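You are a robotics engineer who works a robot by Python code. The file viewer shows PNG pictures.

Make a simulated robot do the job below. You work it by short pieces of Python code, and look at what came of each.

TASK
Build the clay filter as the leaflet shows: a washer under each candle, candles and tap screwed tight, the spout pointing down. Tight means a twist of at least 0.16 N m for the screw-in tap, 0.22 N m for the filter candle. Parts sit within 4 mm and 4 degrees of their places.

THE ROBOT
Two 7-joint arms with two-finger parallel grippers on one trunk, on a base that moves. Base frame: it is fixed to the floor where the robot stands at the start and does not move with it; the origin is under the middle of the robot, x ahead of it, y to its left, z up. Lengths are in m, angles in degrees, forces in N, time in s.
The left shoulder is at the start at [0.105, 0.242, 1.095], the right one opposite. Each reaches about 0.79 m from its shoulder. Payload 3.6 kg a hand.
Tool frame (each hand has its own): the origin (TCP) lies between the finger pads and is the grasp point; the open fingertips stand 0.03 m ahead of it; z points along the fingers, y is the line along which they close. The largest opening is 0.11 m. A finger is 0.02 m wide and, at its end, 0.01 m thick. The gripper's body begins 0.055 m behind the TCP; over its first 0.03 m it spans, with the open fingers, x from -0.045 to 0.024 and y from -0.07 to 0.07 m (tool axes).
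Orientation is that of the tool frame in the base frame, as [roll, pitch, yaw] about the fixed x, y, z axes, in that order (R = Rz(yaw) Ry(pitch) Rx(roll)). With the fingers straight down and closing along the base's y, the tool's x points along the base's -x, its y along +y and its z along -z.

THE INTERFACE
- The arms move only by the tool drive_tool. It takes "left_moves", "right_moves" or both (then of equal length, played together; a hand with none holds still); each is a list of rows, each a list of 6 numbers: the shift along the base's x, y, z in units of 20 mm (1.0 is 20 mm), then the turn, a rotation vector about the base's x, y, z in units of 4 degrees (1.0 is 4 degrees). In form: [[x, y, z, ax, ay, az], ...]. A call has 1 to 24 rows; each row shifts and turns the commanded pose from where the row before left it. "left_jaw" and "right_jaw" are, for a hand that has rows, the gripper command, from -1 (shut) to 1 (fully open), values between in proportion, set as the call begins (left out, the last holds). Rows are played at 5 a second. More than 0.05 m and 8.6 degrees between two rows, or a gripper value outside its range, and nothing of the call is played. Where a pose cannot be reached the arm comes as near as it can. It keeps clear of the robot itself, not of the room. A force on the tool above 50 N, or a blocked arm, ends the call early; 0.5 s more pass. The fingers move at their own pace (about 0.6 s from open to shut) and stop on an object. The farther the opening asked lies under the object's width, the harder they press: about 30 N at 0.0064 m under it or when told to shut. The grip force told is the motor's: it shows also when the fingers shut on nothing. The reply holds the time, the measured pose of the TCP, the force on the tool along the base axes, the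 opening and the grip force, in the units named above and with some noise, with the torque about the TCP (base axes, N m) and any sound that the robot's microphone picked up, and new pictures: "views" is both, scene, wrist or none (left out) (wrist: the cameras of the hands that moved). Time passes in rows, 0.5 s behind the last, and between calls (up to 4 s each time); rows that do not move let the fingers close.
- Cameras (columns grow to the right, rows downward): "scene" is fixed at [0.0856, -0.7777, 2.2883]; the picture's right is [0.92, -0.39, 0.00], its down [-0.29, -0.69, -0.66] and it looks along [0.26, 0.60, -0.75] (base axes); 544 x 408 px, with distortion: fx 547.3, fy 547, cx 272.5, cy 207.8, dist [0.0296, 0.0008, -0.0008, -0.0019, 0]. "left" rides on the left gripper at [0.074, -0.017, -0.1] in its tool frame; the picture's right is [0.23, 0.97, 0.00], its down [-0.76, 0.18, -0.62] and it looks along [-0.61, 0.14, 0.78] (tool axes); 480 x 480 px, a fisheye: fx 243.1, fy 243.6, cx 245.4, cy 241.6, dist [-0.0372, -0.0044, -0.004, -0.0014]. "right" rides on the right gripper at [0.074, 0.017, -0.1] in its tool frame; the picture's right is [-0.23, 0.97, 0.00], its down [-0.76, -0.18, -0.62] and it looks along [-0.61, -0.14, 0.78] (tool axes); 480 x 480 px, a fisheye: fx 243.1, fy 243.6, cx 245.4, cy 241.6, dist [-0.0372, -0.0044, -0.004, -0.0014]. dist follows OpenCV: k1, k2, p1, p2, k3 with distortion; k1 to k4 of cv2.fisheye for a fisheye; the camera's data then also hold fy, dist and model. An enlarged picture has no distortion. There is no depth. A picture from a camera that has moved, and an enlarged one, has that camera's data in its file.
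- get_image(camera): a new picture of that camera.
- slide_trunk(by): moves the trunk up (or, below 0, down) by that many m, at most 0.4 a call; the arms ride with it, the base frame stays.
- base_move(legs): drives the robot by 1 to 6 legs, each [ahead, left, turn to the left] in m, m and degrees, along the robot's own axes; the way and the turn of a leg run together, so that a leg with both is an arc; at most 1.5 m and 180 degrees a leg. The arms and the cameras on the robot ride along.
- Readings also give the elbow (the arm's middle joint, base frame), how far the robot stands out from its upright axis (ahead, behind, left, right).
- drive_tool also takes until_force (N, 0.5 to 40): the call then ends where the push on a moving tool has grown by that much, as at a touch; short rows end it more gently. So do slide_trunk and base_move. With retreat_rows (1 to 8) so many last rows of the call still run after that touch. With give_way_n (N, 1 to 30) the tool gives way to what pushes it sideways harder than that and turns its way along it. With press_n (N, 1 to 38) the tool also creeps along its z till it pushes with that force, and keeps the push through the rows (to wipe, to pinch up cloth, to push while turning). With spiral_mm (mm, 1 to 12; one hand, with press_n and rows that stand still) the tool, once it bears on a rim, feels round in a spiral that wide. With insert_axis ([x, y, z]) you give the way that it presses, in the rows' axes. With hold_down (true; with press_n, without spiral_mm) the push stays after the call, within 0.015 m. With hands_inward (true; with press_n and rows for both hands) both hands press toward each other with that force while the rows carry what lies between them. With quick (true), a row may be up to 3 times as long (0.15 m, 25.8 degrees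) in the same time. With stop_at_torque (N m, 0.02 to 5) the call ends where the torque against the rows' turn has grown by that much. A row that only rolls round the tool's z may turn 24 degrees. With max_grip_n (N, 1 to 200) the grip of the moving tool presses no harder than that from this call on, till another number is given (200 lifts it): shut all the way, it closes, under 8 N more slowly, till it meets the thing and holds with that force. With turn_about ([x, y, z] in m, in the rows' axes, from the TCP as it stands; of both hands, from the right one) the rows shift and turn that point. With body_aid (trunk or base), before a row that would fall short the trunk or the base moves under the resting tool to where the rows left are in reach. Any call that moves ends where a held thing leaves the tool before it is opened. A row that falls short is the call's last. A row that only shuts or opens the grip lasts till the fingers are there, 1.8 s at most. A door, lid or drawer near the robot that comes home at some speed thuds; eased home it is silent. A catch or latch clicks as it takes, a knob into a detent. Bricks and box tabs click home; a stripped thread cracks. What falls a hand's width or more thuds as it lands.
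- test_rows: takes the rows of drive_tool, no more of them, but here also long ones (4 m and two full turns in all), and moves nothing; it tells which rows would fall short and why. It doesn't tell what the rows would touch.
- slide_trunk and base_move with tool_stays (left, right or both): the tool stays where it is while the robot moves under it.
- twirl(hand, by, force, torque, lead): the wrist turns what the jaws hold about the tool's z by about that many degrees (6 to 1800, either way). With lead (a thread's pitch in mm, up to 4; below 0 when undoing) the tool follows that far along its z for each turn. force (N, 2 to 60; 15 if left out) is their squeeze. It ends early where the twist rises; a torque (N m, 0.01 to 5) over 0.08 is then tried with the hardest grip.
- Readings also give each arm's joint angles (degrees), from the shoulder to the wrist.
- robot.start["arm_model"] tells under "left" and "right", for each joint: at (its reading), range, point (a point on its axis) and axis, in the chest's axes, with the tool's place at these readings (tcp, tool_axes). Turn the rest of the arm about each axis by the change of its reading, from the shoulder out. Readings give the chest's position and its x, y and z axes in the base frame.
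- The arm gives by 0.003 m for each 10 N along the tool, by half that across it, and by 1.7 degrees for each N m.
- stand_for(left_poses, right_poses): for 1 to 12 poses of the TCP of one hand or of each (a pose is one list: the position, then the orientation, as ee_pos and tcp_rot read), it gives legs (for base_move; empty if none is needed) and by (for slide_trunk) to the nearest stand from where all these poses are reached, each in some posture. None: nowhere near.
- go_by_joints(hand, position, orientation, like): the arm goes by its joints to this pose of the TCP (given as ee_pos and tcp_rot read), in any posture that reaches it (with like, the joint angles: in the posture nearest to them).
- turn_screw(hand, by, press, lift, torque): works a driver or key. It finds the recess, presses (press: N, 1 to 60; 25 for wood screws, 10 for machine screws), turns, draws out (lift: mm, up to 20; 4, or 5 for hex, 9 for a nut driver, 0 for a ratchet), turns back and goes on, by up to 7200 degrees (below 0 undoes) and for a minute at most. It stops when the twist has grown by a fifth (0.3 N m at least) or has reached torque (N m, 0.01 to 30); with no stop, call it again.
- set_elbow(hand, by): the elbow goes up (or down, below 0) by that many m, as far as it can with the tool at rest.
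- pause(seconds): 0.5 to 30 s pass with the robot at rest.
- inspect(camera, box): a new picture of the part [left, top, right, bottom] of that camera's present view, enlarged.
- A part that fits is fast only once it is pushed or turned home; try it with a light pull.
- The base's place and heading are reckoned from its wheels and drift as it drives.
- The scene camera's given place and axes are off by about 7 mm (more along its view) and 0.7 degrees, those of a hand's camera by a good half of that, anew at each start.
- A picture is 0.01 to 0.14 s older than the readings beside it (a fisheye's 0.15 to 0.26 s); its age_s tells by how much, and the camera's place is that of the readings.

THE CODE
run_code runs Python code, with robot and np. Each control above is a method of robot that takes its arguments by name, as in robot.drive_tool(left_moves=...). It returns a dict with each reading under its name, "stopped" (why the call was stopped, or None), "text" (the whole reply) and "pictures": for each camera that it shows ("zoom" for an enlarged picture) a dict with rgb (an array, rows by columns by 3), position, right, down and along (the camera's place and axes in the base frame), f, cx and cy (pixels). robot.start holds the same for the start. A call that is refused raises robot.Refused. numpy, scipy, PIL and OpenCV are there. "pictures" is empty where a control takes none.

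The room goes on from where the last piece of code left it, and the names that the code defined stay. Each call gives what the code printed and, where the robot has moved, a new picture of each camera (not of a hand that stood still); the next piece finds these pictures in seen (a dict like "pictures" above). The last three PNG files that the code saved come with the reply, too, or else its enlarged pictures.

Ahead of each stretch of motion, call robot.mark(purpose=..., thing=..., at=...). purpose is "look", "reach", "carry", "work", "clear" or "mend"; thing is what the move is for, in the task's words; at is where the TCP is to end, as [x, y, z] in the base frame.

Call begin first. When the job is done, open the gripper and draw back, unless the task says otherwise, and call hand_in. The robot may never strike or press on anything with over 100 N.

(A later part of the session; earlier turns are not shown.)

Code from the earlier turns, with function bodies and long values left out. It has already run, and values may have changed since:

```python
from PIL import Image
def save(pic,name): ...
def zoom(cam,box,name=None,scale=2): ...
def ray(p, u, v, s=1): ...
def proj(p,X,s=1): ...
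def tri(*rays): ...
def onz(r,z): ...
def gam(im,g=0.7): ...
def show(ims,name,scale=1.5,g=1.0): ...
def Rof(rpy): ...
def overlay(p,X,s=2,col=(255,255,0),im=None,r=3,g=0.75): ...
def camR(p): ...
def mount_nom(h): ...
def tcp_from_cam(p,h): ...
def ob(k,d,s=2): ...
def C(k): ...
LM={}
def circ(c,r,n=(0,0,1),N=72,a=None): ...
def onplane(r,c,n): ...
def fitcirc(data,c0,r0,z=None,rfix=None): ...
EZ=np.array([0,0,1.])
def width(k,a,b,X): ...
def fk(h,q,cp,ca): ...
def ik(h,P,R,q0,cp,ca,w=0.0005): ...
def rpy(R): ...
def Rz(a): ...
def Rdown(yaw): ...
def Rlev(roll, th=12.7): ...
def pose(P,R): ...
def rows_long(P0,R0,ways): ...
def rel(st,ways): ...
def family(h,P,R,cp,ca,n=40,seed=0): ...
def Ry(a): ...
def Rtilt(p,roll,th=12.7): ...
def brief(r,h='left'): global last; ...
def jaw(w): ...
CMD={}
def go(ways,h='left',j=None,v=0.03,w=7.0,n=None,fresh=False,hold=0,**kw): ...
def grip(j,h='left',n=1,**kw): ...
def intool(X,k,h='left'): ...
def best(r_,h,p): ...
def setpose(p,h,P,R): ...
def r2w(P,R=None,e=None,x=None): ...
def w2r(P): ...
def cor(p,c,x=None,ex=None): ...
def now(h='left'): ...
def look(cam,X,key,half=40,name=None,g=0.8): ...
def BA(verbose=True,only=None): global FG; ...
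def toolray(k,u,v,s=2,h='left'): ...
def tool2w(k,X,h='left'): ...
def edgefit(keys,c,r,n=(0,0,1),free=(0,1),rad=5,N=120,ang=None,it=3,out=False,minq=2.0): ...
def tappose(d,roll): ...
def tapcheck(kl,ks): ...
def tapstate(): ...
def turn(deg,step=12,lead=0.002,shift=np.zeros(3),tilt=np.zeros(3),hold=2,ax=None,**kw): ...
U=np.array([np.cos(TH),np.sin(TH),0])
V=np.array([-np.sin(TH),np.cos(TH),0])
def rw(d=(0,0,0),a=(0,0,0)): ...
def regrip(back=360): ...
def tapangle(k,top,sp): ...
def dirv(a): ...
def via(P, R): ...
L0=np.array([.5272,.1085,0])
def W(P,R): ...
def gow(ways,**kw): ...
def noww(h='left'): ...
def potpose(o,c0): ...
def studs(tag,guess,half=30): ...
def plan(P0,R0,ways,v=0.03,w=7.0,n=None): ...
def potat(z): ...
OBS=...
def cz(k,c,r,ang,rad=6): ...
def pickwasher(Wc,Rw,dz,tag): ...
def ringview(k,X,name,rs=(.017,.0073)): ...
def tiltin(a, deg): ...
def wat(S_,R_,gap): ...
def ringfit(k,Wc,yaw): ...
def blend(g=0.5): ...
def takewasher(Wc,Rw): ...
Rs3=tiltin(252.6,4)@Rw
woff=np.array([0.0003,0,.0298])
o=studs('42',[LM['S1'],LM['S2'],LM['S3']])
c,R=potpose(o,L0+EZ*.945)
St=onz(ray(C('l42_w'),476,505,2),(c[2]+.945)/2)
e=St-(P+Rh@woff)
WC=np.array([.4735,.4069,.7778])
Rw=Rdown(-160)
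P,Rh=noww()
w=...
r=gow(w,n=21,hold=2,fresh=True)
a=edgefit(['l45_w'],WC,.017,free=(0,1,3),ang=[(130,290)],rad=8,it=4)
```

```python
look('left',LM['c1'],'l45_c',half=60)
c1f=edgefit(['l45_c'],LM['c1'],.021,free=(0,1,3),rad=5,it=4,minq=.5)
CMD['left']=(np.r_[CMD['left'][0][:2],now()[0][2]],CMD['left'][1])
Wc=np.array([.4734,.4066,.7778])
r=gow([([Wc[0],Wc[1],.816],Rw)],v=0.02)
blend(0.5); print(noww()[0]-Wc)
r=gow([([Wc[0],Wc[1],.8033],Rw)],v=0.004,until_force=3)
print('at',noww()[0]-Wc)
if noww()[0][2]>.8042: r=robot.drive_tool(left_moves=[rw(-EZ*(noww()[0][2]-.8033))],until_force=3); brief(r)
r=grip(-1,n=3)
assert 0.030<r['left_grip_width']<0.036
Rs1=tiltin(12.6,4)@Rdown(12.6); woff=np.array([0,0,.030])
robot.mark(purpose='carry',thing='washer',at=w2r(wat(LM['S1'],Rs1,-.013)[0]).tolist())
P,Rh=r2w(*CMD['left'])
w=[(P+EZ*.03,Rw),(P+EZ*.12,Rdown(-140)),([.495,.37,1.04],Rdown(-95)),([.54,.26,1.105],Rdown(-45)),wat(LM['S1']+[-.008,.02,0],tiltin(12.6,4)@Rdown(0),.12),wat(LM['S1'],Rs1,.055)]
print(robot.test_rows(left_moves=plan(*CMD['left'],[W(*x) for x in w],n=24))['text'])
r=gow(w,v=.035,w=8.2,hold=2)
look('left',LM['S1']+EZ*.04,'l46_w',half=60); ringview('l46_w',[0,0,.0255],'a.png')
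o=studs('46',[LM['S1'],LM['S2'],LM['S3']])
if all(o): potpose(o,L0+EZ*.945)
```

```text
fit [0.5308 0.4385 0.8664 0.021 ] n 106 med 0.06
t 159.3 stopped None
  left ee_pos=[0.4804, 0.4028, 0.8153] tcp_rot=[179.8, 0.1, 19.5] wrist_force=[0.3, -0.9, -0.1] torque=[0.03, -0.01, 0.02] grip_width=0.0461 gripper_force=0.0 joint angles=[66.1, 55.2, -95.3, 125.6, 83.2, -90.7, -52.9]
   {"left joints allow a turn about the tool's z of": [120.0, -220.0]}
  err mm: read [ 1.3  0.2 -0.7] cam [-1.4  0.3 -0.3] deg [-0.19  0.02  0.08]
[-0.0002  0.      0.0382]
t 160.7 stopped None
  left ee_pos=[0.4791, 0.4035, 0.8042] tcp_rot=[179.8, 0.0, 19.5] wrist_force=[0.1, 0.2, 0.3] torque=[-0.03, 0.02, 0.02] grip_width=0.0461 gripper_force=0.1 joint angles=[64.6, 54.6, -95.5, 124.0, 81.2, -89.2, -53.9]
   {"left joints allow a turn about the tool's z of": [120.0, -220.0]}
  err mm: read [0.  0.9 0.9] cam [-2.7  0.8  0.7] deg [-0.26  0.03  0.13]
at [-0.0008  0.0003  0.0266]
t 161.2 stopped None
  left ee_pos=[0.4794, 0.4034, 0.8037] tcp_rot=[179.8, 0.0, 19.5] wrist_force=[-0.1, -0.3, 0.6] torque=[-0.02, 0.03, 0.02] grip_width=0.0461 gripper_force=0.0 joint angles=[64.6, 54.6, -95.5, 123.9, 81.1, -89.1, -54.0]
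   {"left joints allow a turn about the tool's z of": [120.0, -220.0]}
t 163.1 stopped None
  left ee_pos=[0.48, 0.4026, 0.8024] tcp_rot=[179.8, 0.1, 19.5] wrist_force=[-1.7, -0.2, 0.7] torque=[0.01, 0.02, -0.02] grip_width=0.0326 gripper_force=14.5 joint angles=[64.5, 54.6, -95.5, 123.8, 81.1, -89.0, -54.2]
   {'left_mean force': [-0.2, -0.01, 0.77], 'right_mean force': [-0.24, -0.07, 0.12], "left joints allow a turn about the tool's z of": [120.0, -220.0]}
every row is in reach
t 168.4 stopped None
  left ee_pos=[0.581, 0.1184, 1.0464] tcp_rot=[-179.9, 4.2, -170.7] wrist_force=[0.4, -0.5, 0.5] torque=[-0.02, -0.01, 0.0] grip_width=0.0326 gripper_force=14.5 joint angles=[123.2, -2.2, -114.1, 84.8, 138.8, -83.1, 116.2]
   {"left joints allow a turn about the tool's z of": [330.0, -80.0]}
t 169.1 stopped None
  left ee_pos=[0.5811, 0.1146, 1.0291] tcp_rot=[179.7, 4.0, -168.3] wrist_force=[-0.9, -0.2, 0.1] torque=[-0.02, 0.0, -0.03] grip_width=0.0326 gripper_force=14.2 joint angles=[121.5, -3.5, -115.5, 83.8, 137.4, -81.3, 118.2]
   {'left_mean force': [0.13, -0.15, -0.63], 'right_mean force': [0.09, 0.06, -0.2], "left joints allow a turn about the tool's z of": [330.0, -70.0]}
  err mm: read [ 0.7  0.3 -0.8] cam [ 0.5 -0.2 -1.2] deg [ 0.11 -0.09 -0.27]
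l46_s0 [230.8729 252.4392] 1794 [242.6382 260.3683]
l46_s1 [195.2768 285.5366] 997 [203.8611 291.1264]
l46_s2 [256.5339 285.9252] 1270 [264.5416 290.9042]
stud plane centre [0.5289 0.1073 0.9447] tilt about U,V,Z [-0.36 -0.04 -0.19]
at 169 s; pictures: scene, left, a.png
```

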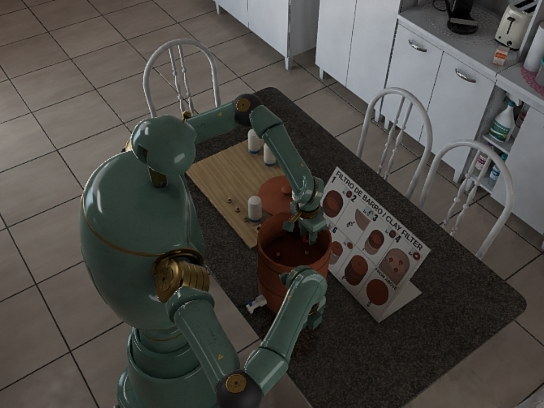

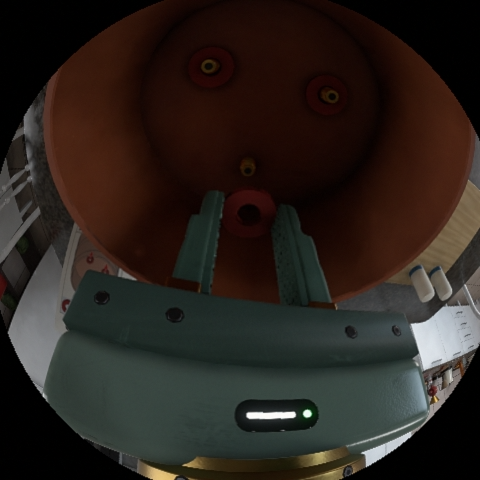

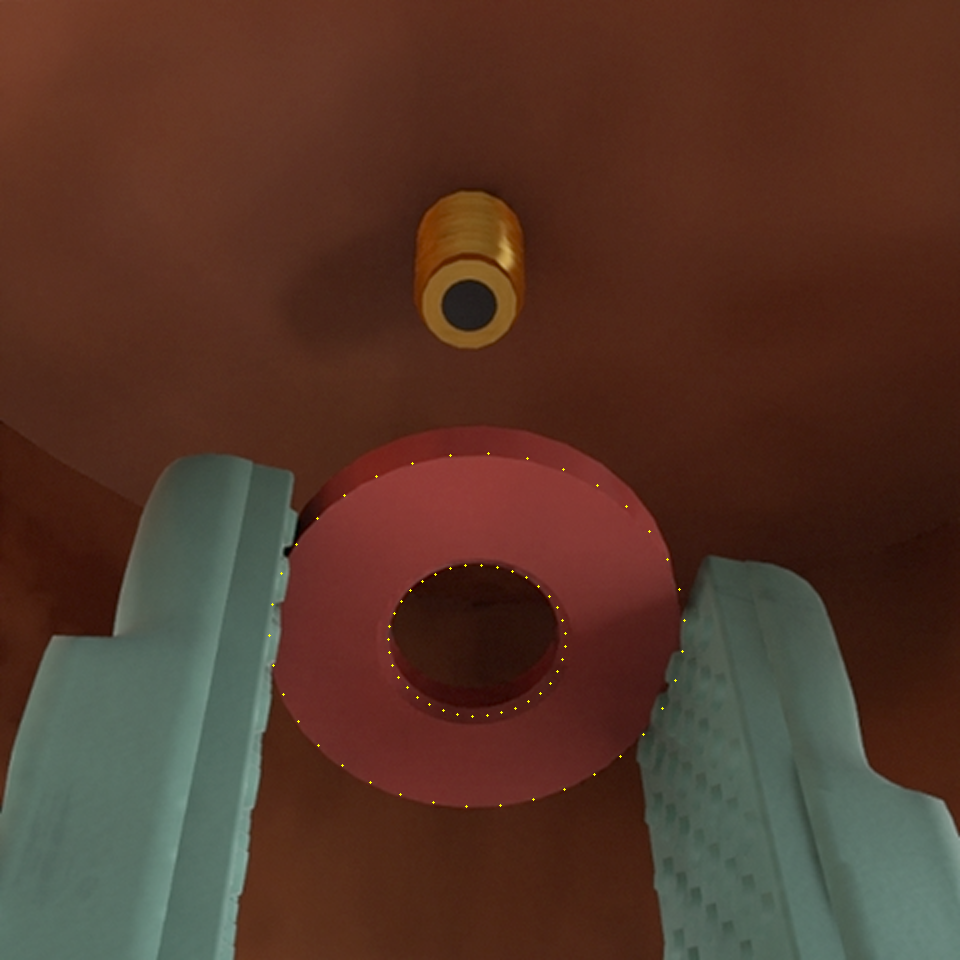

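```python
for i in range(3): OBS.append((o[i][0],f'S{i+1}',*o[i][1]))
St=onz(ray(C(o[0][0]),*o[0][1]),.945); print(St); St=(2*St+LM['S1'])/3
woff=np.array([-.0002,0,.0303])
blend(0.25)
r=gow([wat(St,Rs1,.003)],v=0.012,hold=2)
P,Rh=noww(); print((P+Rh@woff-St)*1000)
look('left',P+Rh@woff,'l47_w',half=45,name='a.png',g=.7); print(proj(C('l47_w'),St,2))
o=studs('47',[LM['S1'],LM['S2'],LM['S3']])
if all(o):
    c,R=potpose(o,L0+EZ*.945); St=onz(ray(C(o[0][0]),*o[0][1]),(c[2]+.945)/2); e=St-(P+Rh@woff); print(St,e*1000)
```

```text
[0.5796 0.1184 0.945 ]
t 171.2 stopped None
  left ee_pos=[0.5821, 0.1146, 0.9759] tcp_rot=[179.8, 4.0, -167.9] wrist_force=[-0.3, -0.8, 0.3] torque=[-0.01, -0.02, 0.0] grip_width=0.0326 gripper_force=14.7 joint angles=[116.2, -4.8, -118.5, 83.7, 130.9, -76.2, 119.1]
   {'left_mean force': [0.15, -0.05, -0.26], 'right_mean force': [0.17, 0.0, -0.01], "left joints allow a turn about the tool's z of": [330.0, -80.0]}
  err mm: read [ 2.1  1.4 -2.3] cam [-0.7  0.7  0. ] deg [ 0.22 -0.06  0.3 ]
[0.2724 0.6658 2.4575]
[[490.0947 470.8192]]
l47_s0 [233.2604 240.9202] 2531 [250.466  247.2495]
l47_s1 [200.8621 270.2325] 2168 [211.1069 279.3356]
l47_s2 [256.7547 272.0819] 2662 [270.8852 280.7763]
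stud plane centre [0.5289 0.107  0.9452] tilt about U,V,Z [ 0.14 -0.28 -0.12]
[0.5799 0.1183 0.9451] [-0.1058 -1.2534 -2.3438]
at 171 s; pictures: scene, left, a.png
```

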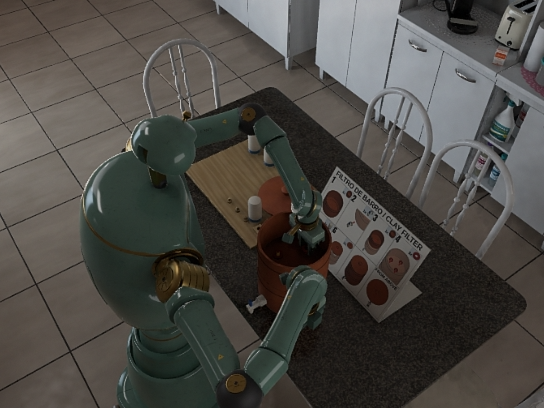

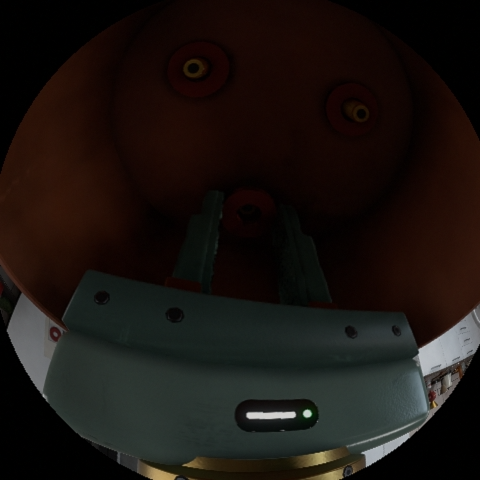

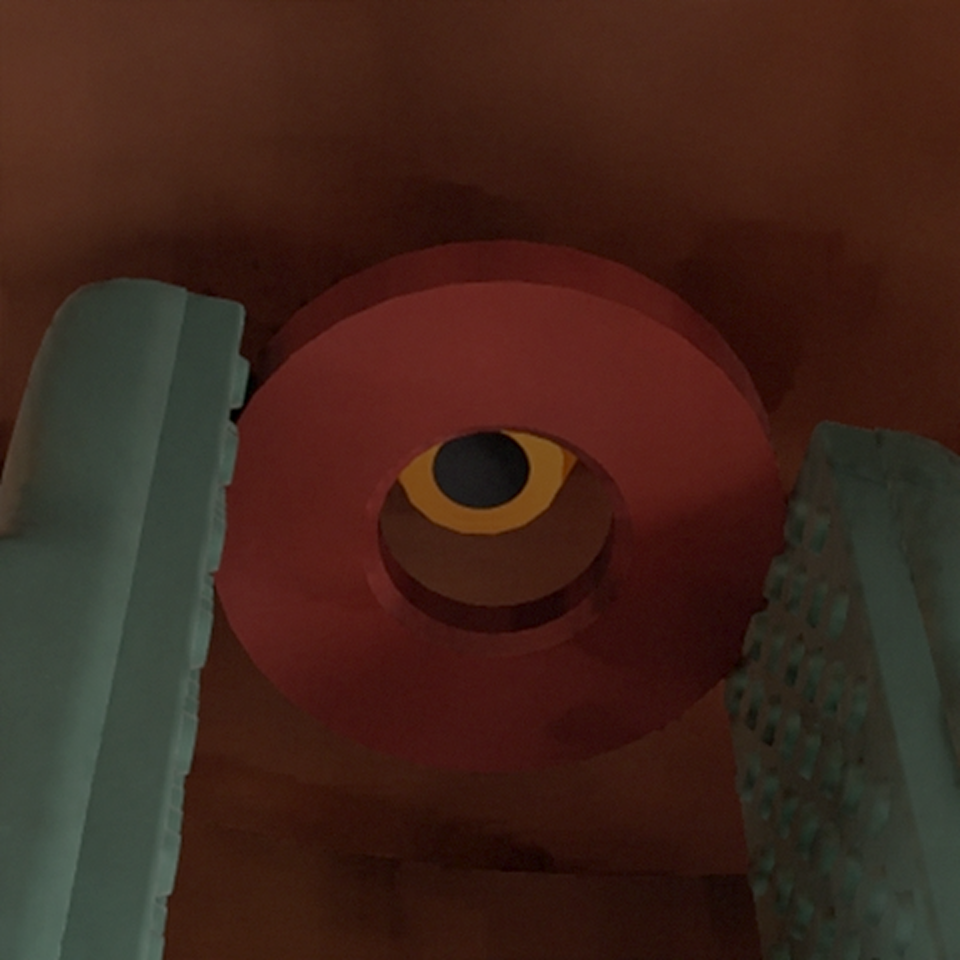

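```python
for i in range(1,3): OBS.append((o[i][0],f'S{i+1}',*o[i][1]))
ob('l47_w',{'S1':(481,469)})
e[2]=0
r=robot.drive_tool(left_moves=[rw(e*0.35-EZ*.0005)]+[rw(-EZ*.0022)]*7,until_force=3); brief(r)
P,Rh=noww(); d=(P+Rh@woff-St)*1000; print(d)
if d[2]<-10:
    robot.mark(purpose='clear',thing='washer',at=w2r(P+EZ*.13).tolist())
    r=grip(jaw(.060),n=1)
look('left',P+Rh@woff,'l48_w',half=45,name='a.png',g=.7)
BA(only=['S1','S2','S3','c1','c2','c3','knob'])
```

```text
t 172.9 stopped stopped in row 6 (left hand): the force on the tool changed by as much as was asked; the commanded pose now lies on the row's line, as far along as the tool got
  left ee_pos=[0.5807, 0.1141, 0.9694] tcp_rot=[179.8, 4.0, -167.9] wrist_force=[0.1, -2.0, -0.5] torque=[-0.03, -0.02, -0.01] grip_width=0.032 gripper_force=13.8 joint angles=[115.4, -5.0, -118.9, 83.5, 130.0, -75.6, 119.1]
   {"left joints allow a turn about the tool's z of": [330.0, -80.0], 'stopped in row 6 (left hand)': "the force on the tool changed by as much as was asked; the commanded pose now lies on the row's line, as far along as the tool got"}
[ 0.0382  1.1391 -4.5972]
s [1.3355 3.1742 7.185 ] [ 0.5997 -0.0893 -0.4845]
l [-1.4276 -3.0366  0.4759] [-0.0941 -0.4336  0.3741]
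r [0.7694 0.5637 1.0048] [-0.0012 -0.1083 -0.0494]
finger [0.0008 0.0292 0.0099] rms 0.543418053000258 0.3055848077630949 epochs [array([-0.95,  2.6 ,  0.08]), array([-3.45,  0.43,  0.65])]
S1 [0.5801 0.1195 0.9446] [0.6 0.5 0.7]
S2 [0.4939 0.1467 0.9447] [0.6 0.5 0.7]
S3 [0.5134 0.0585 0.9447] [0.7 0.5 0.7]
c1 [0.5306 0.4386 0.8663] [0.5 0.4 0.7]
c2 [0.6902 0.6863 0.8663] [0.7 0.7 0.8]
c3 [0.6598 0.777  0.8663] [0.8 0.6 0.8]
knob [0.6747 0.4837 0.8209] [0.9 0.8 1.1]
at 173 s; pictures: scene, left, a.png
```

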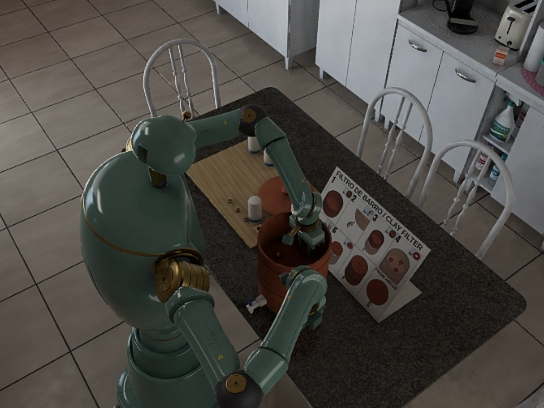

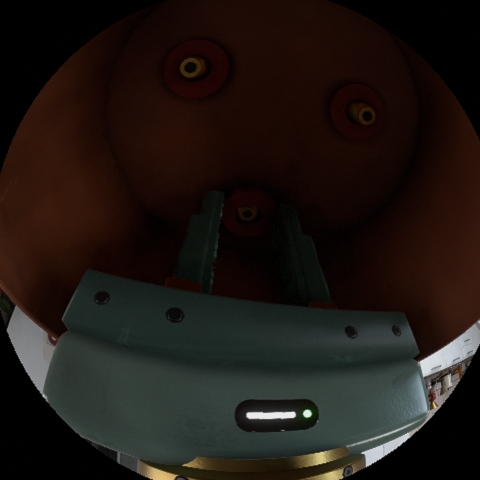

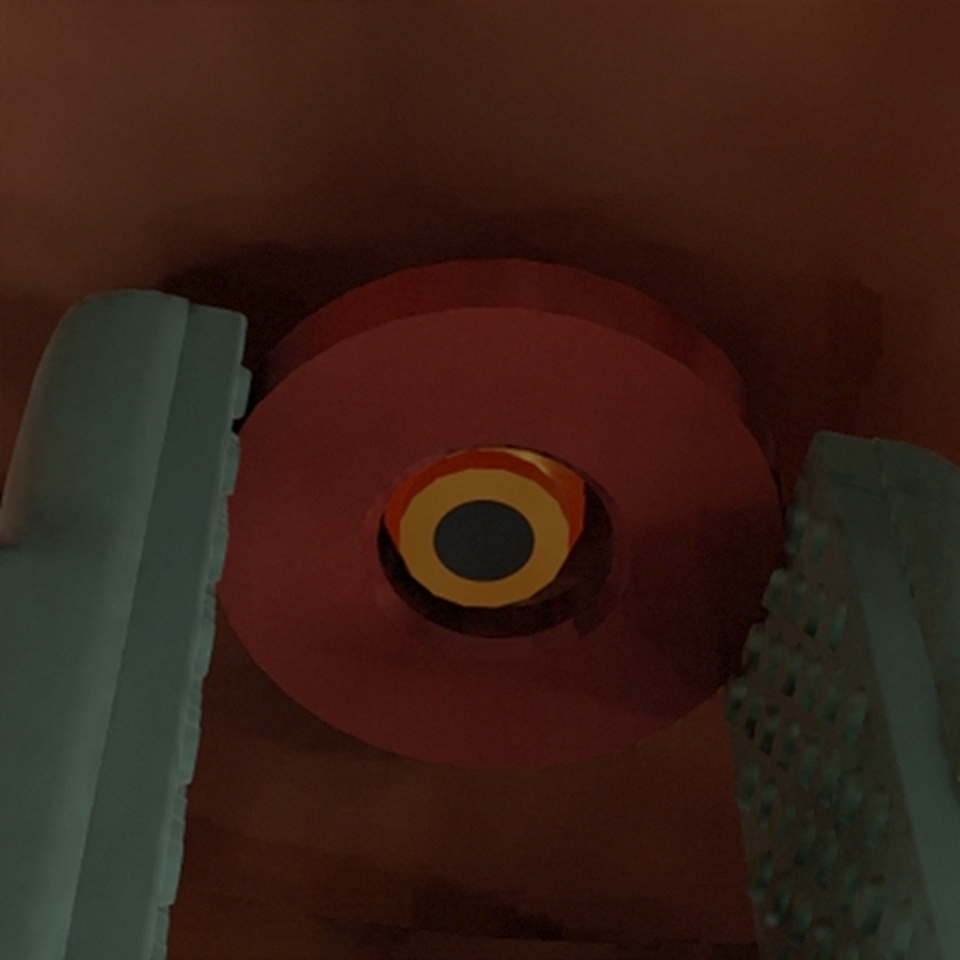

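```python
r=robot.drive_tool(left_moves=[rw(-V*.0008-U*.0003)]+[rw(-EZ*.0021)]*4,until_force=5); brief(r)
P,Rh=noww(); d=(P+Rh@woff-St)*1000; print(d)
if d[2]<-10:
    robot.mark(purpose='clear',thing='washer',at=w2r(P+EZ*.13).tolist())
    r=grip(jaw(.062),n=1,max_grip_n=200)
look('left',P+Rh@woff,'l49_w',half=45,name='a.png',g=.6)
```

```text
t 174.3 stopped None
  left ee_pos=[0.5806, 0.1121, 0.9612] tcp_rot=[179.8, 4.0, -167.9] wrist_force=[0.2, -0.3, -0.5] torque=[-0.01, -0.02, 0.04] grip_width=0.032 gripper_force=13.8 joint angles=[114.3, -5.5, -119.4, 82.9, 129.0, -74.9, 119.1]
   {"left joints allow a turn about the tool's z of": [320.0, -80.0]}
[ -0.0242  -0.1818 -13.5174]
t 174.8 stopped None
  left ee_pos=[0.5801, 0.1122, 0.9617] tcp_rot=[179.8, 4.0, -167.9] wrist_force=[-0.5, 0.2, 0.1] torque=[-0.04, 0.01, 0.01] grip_width=0.0624 gripper_force=0.0 joint angles=[114.4, -5.5, -119.4, 83.0, 129.1, -75.0, 119.2]
   {'left_mean force': [-0.31, -0.09, 0.43], 'right_mean force': [0.24, 0.04, 0.05], "left joints allow a turn about the tool's z of": [320.0, -80.0]}
at 175 s; pictures: scene, left, a.png
```

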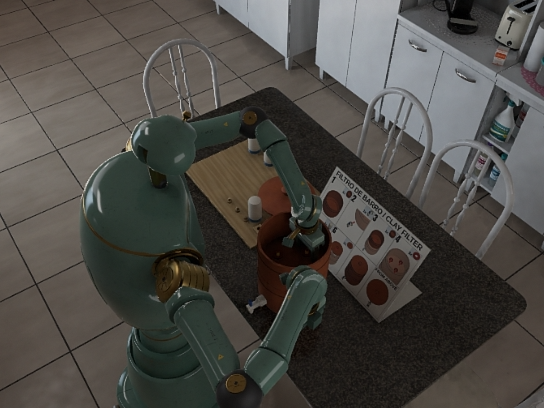

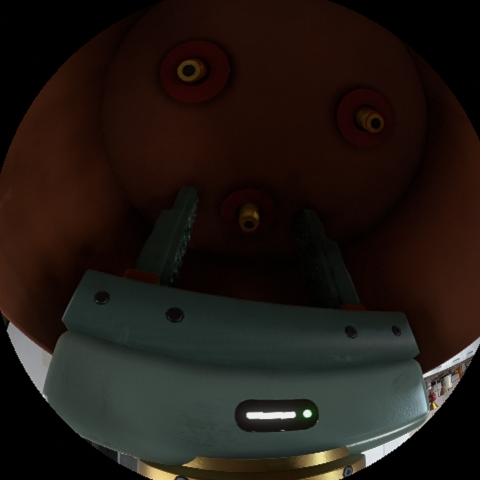

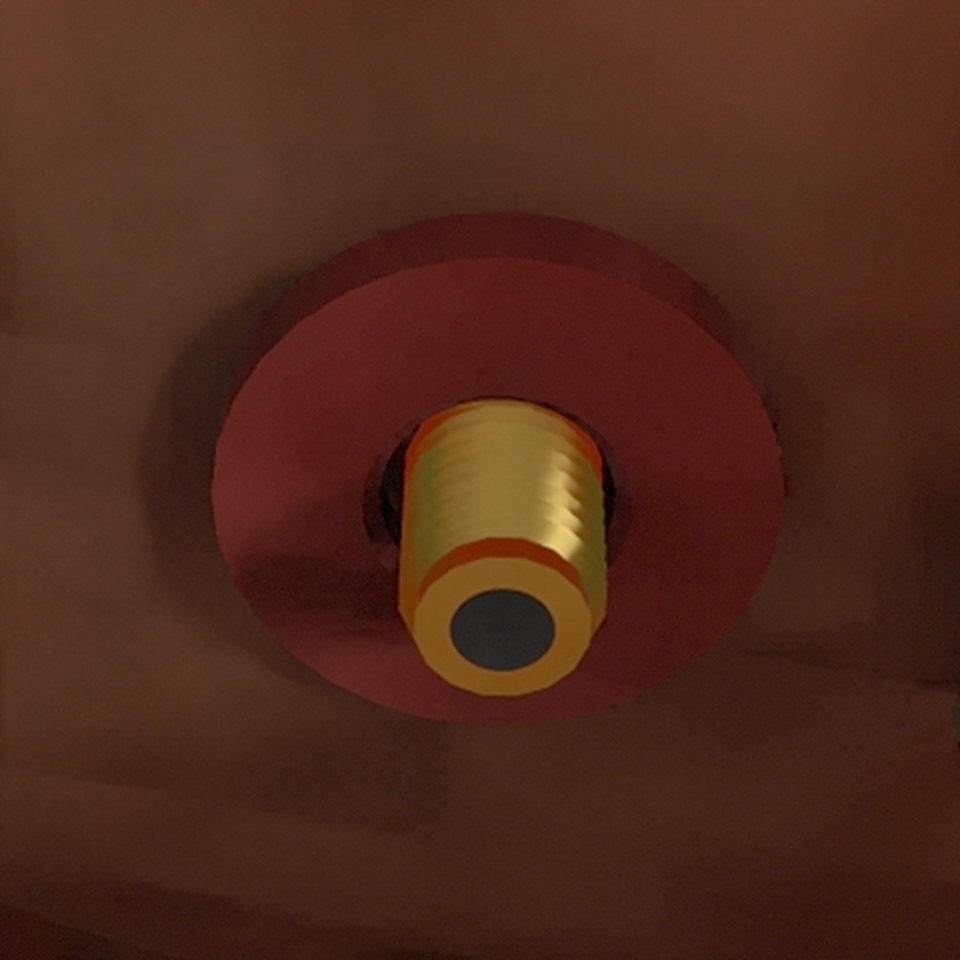

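```python
edgefit(['l49_w'],[.580,.1195,.934],.0169,free=(0,1,2),ang=[(-60,110)],rad=8,it=4,minq=.3)
edgefit(['l44_w'],[.514,.0585,.934],.0169,free=(0,1,2),ang=[(-180,-10)],rad=8,it=4,minq=.3)
C1=np.array([.5307,.4385,.8664]); Rc=Rdown(25)
P,Rh=noww()
robot.mark(purpose='reach',thing='filter candle',at=w2r(C1).tolist())
w=[(P+EZ*.05,Rh),(P+EZ*.125+[0,.015,0],Rh),([.56,.27,1.095],Rdown(18)),([.534,.42,.99],Rc),([C1[0],C1[1],.945],Rc),([C1[0],C1[1],.908],Rc)]
r=gow(w,n=18,hold=2,fresh=True)
look('left',C1,'l50_c',half=60)
def topfit(k,Cc,yaw): return edgefit([k],Cc,.021,free=(0,1,3),ang=[(yaw-50,yaw+70)],rad=8,it=4,minq=.3)
a=edgefit(['l50_c'],C1,.021,free=(0,1,3),rad=7,it=4,minq=.3); print(noww()[0])
Image.fromarray(overlay(C('l50_c'),circ(a[:3],a[3],N=36),r=1,g=1,col=(255,0,0))).save('a.png')
```

```text
fit [0.579  0.1182 0.9348 0.0169] n 57 med 0.03
fit [0.5138 0.0587 0.9353 0.0169] n 56 med 0.04
t 178.9 stopped None
  left ee_pos=[0.5392, 0.4338, 0.9077] tcp_rot=[-179.8, -0.1, -155.8] wrist_force=[0.1, -1.0, -0.7] torque=[-0.03, 0.0, -0.01] grip_width=0.0624 gripper_force=0.2 joint angles=[109.4, 55.9, -124.8, 123.8, 103.0, -77.1, 119.0]
   {'left_mean force': [0.35, -0.1, -0.42], 'right_mean force': [-0.06, -0.22, 0.21], "left joints allow a turn about the tool's z of": [290.0, -50.0]}
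  err mm: read [ 2.5  0.4 -0.3] cam [1.5 2.1 1.1] deg [-0.25 -0.05 -0.09]
fit [0.5305 0.4384 0.8664 0.0209] n 116 med 0.04
[0.5321 0.4387 0.9088]
at 179 s; pictures: scene, left, a.png
```

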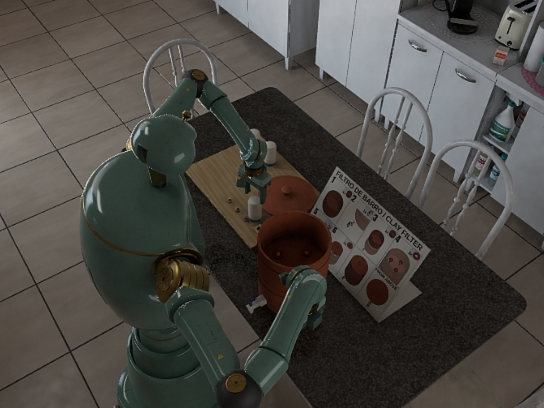

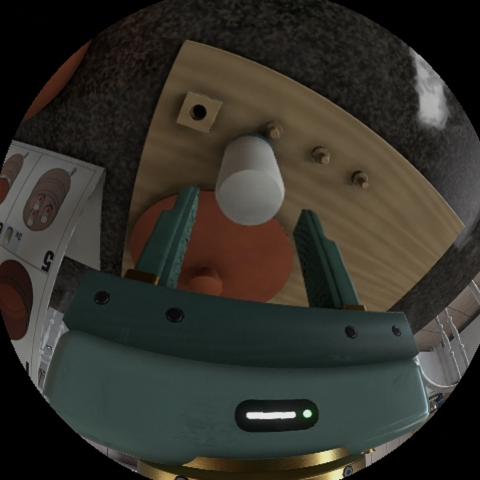

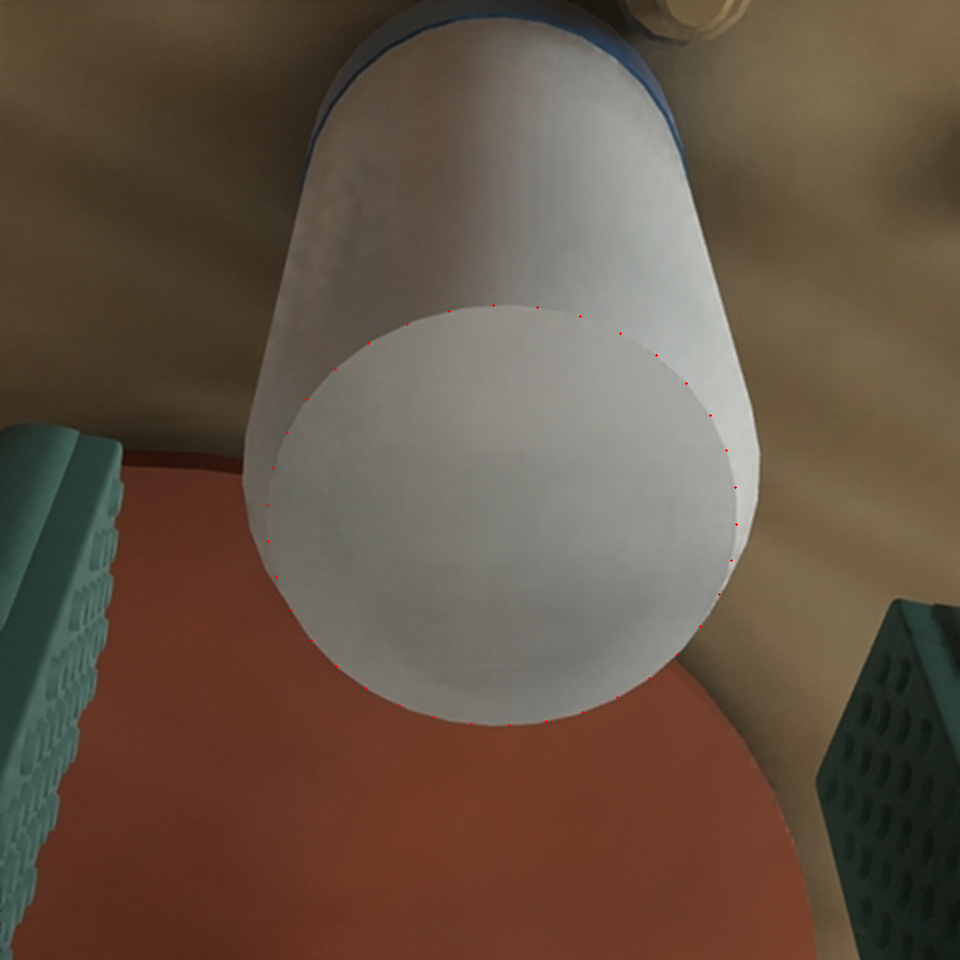

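```python
HC=.0936
def takecandle(Cc,Rc,tag):
    global coff,cax
    blend(0.5)
    r=gow([(Cc+EZ*.025,Rc),(Cc-EZ*.002,Rc)],v=0.012)
    r=grip(-1,n=2)
    assert .044<r['left_grip_width']<.050
    look('left',Cc,f'l{tag}_c',half=70)
    a=edgefit([f'l{tag}_c'],Cc,.021,free=(0,1,2),rad=7,it=4,minq=.3)
    P,Rh=noww(); coff=Rh.T@(a[:3]-EZ*HC-P); cax=Rh.T@(-EZ); print('bottom in tool',coff,cax)
    Image.fromarray(overlay(C(f'l{tag}_c'),circ(a[:3],a[3],N=36),r=1,g=1,col=(255,0,0))).save('b.png')
takecandle(np.array([.5305,.4384,.8664]),Rc,'51')
def cat(S_,R_,gap): return (S_+EZ*gap-R_@coff,R_)
robot.mark(purpose='carry',thing='filter candle',at=w2r(cat(LM['S3'],Rc,-.005)[0]).tolist())
P,Rh=r2w(*CMD['left'])
w=[(P+EZ*.04,Rc),(P+EZ*.14,Rc),([.527,.37,1.12],Rc),([.52,.25,1.158],Rc),cat(LM['S3']+[0,.025,0],Rc,.115),cat(LM['S3'],Rc,.08),cat(LM['S3'],Rc,.012)]
print(robot.test_rows(left_moves=plan(*CMD['left'],[W(*x) for x in w],n=22))['text'])
r=gow(w,n=22,hold=2)
P,Rh=noww(); print((P+Rh@coff-LM['S3'])*1000)
look('left',P-EZ*.03,'l52_c',half=70)
def candleview(k,name):
    Image.fromarray(overlay(C(k),tool2w(k,np.r_[circ(coff-cax*HC,.021,cax,N=36),circ(coff,.0245,cax,N=36)]),r=1,g=.7,col=(0,255,0))).save(name)
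candleview('l52_c','a.png')
o=studs('52',[LM['S1'],LM['S2']])
for i in range(2):
    if o[i]: print((onz(ray(C(o[i][0]),*o[i][1]),.9447)-LM[f'S{i+1}'])*1000)
```

```text
t 180.4 stopped None
  left ee_pos=[0.5365, 0.4339, 0.8626] tcp_rot=[-179.8, -0.1, -155.8] wrist_force=[-0.5, 0.1, -0.2] torque=[-0.03, -0.02, 0.0] grip_width=0.0624 gripper_force=0.0 joint angles=[102.1, 54.1, -125.4, 120.5, 95.0, -72.1, 118.9]
   {"left joints allow a turn about the tool's z of": [290.0, -50.0]}
  err mm: read [ 0.   0.6 -1.8] cam [-0.9  0.5 -1. ] deg [-0.26 -0.02 -0.09]
t 181.2 stopped None
  left ee_pos=[0.5368, 0.4345, 0.8635] tcp_rot=[-180.0, -0.2, -155.9] wrist_force=[-0.2, 0.4, 1.2] torque=[0.08, 0.02, 0.01] grip_width=0.0463 gripper_force=29.6 joint angles=[102.2, 53.9, -125.4, 120.3, 95.4, -72.3, 118.8]
   {'left_mean force': [-0.08, -0.14, 1.13], 'right_mean force': [-0.03, -0.08, -0.06], "left joints allow a turn about the tool's z of": [290.0, -50.0]}
fit [0.5308 0.4389 0.866  0.021 ] n 119 med 0.04
bottom in tool [-0.0007  0.      0.0918] [-0.0034  0.0004  1.    ]
every row is in reach
t 186.1 stopped None
  left ee_pos=[0.5163, 0.0542, 1.0452] tcp_rot=[-179.9, -0.1, -156.0] wrist_force=[-0.4, -0.5, -1.1] torque=[0.01, 0.0, -0.03] grip_width=0.0463 gripper_force=30.0 joint angles=[120.0, -11.3, -106.8, 80.7, 141.8, -87.9, 140.2]
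   {'left_mean force': [0.12, -0.34, -1.44], 'right_mean force': [0.61, 0.33, -0.32], "left joints allow a turn about the tool's z of": [360.0, -50.0]}
  err mm: read [ 1.8  0.9 -3.3] cam [ 1.1  0.4 -0.7] deg [-0.17  0.04 -0.2 ]
[ 0.8095 -0.1676 10.4547]
l52_s0 [218.0593  88.4153] 118 [242.2831 245.211 ]
l52_s1 [223.1129 265.7691] 797 [225.0258 264.3741]
[-19.7692 -20.1116   0.0867]
[ 0.3085 -0.0685  0.0453]
at 186 s; pictures: scene, left, b.png, a.png
```

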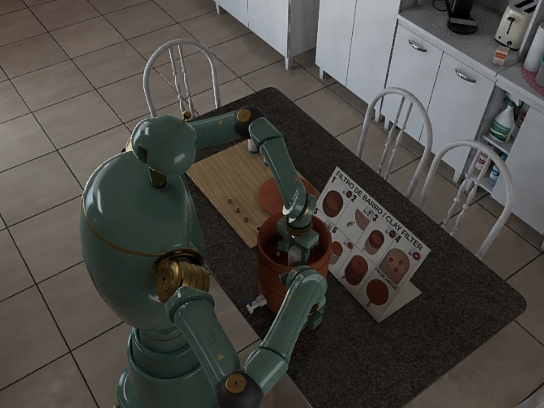

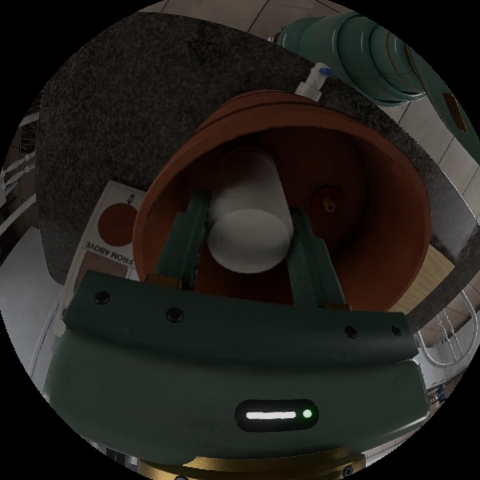

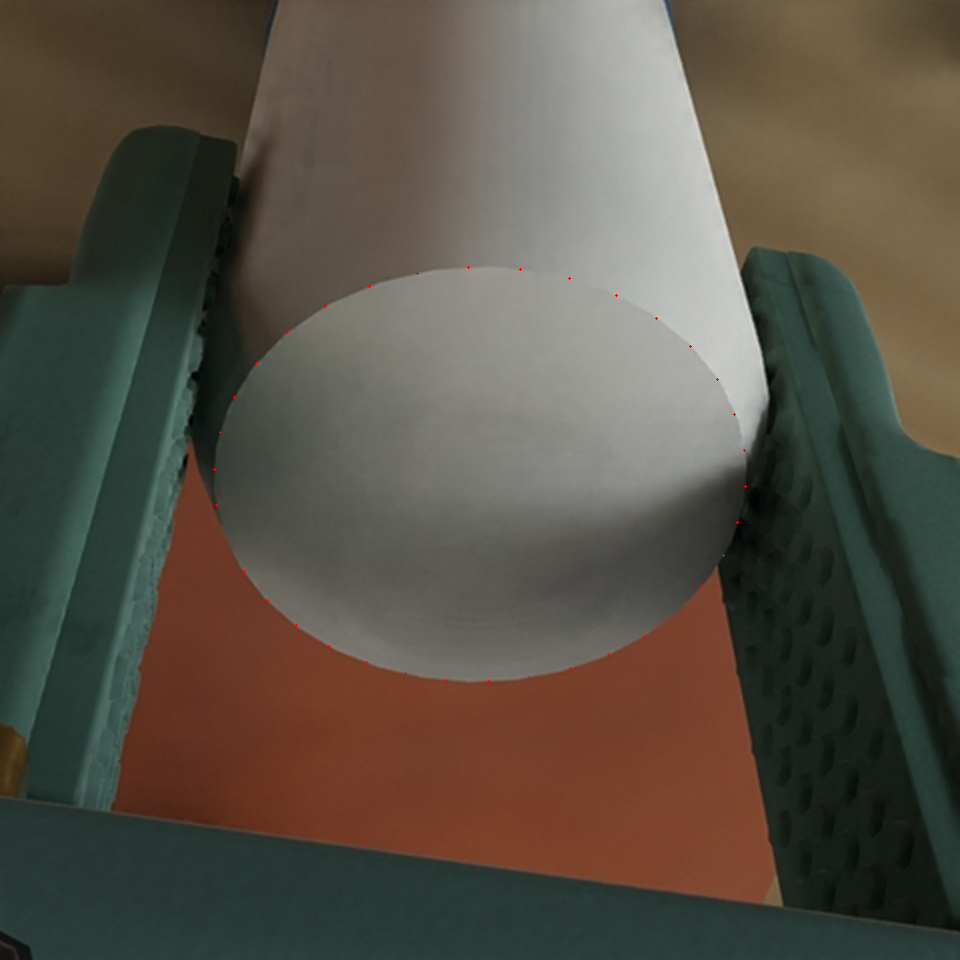

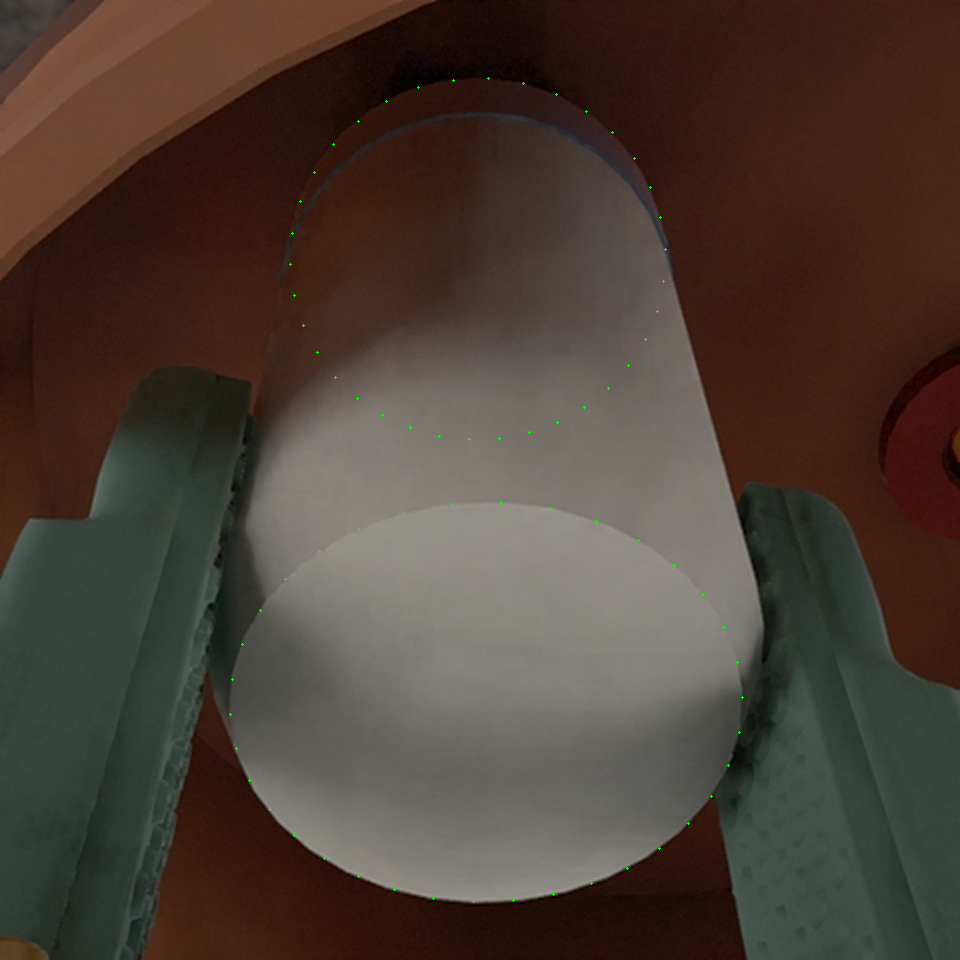

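```python
def cstate(S_):
    P,Rh=noww(); print('  bottom-stud mm',np.round((P+Rh@coff-S_)*1000,1),'yaw',round(np.degrees(np.arctan2(-Rh[1,0],-Rh[0,0])),1),'tilt',np.round(np.degrees(Rh[:2,2]),2),'F',last.get('left_mean force',last['left_wrist_force']),'T',last['left_torque'])
r=robot.drive_tool(left_moves=[rw(-EZ*.003)]*2+[rw(-EZ*.0015)]*9,until_force=3); brief(r); cstate(LM['S3'])
look('left',noww()[0]-EZ*.03,'l53_c',half=70); candleview('l53_c','a.png')
```

```text
t 188.8 stopped stopped in row 11 (left hand): the force on the tool changed by as much as was asked; the commanded pose now lies on the row's line, as far along as the tool got
  left ee_pos=[0.5141, 0.0532, 1.0301] tcp_rot=[179.9, -0.2, -155.9] wrist_force=[-0.7, 1.5, -1.2] torque=[0.06, 0.09, 0.04] grip_width=0.0463 gripper_force=30.4 joint angles=[118.4, -11.6, -108.0, 81.3, 139.7, -86.1, 140.4]
   {"left joints allow a turn about the tool's z of": [360.0, -50.0], 'stopped in row 11 (left hand)': "the force on the tool changed by as much as was asked; the commanded pose now lies on the row's line, as far along as the tool got"}
  bottom-stud mm [-1.4  0.  -6.4] yaw 24.8 tilt [-0.21 -0.02] F [-0.7, 1.5, -1.2] T [0.06, 0.09, 0.04]
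at 189 s; pictures: scene, left, a.png
```

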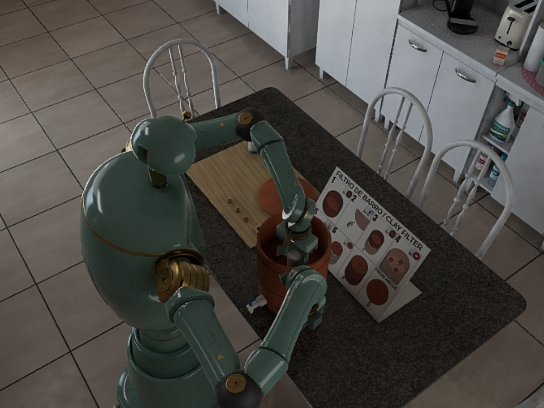

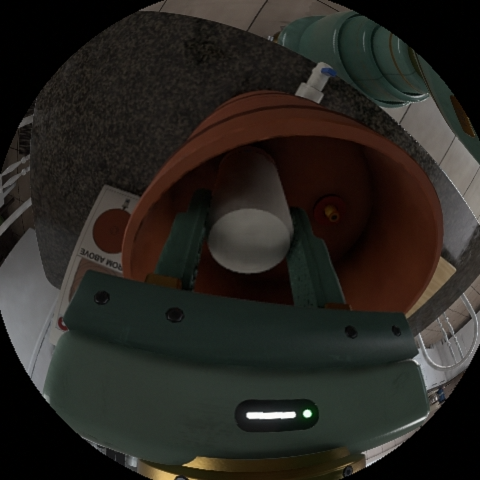

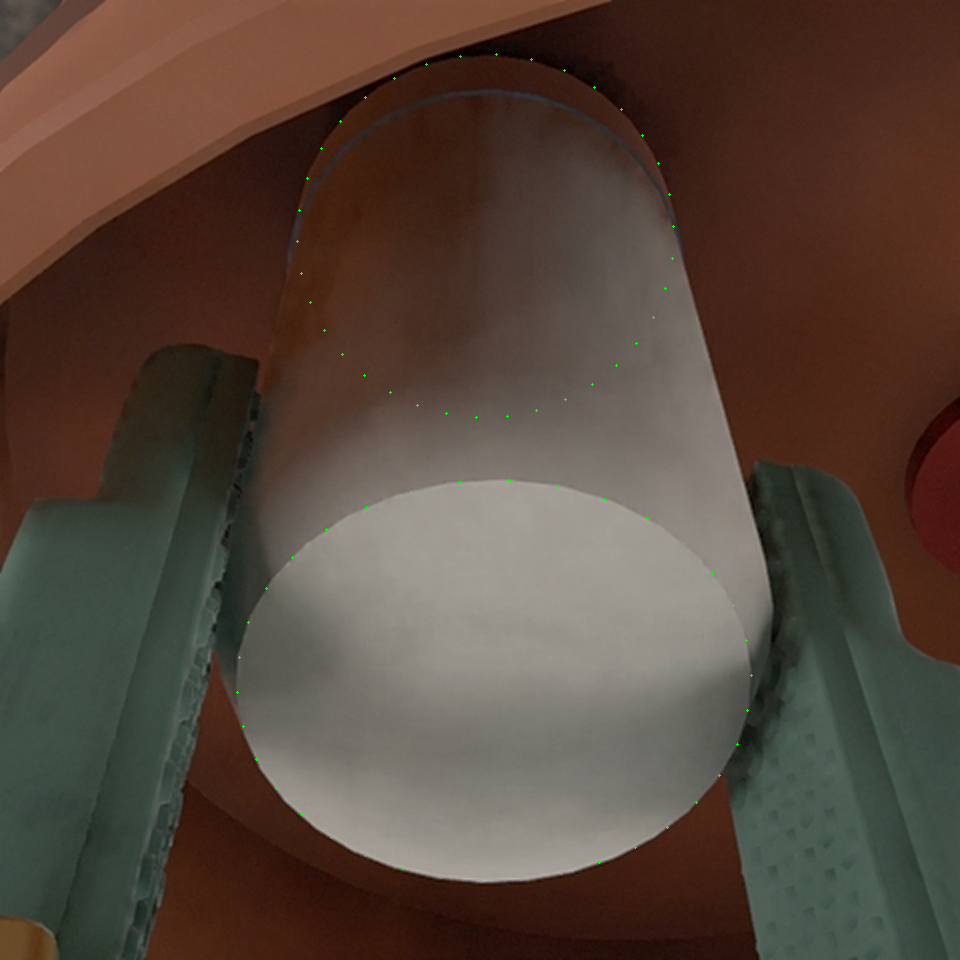

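```python
robot.mark(purpose='work',thing='filter candle',at=w2r(cat(LM['S3'],Rc,-.010)[0]).tolist())
print(robot.test_rows(left_moves=[rw(a=-EZ*30)]*11)['text'])
r=turn(320,step=18,lead=.002,ax=-EZ,shift=-EZ*.0005,hold=2,stop_at_torque=0.12); cstate(LM['S3']); print(last['left_elbow'])
look('left',noww()[0]-EZ*.03,'l54_c',half=70); candleview('l54_c','a.png')
```

```text
every row is in reach
t 193.0 stopped None
  left ee_pos=[0.5143, 0.054, 1.0281] tcp_rot=[180.0, -0.2, -115.8] wrist_force=[-2.4, -0.3, -2.3] torque=[0.16, 0.23, -0.01] grip_width=0.0463 gripper_force=30.2 joint angles=[83.3, -12.0, -70.5, 81.4, 126.0, -140.5, -148.3]
   {'left_mean force': [-2.41, -0.28, -2.43], 'right_mean force': [-0.18, -0.13, -0.32], "left joints allow a turn about the tool's z of": [30.0, -360.0]}
  bottom-stud mm [-0.7  1.1 -8.6] yaw 64.9 tilt [-0.12 -0.18] F [-2.41, -0.28, -2.43] T [0.16, 0.23, -0.01]
[0.5011, 0.3311, 1.1328]
at 193 s; pictures: scene, left, a.png
```

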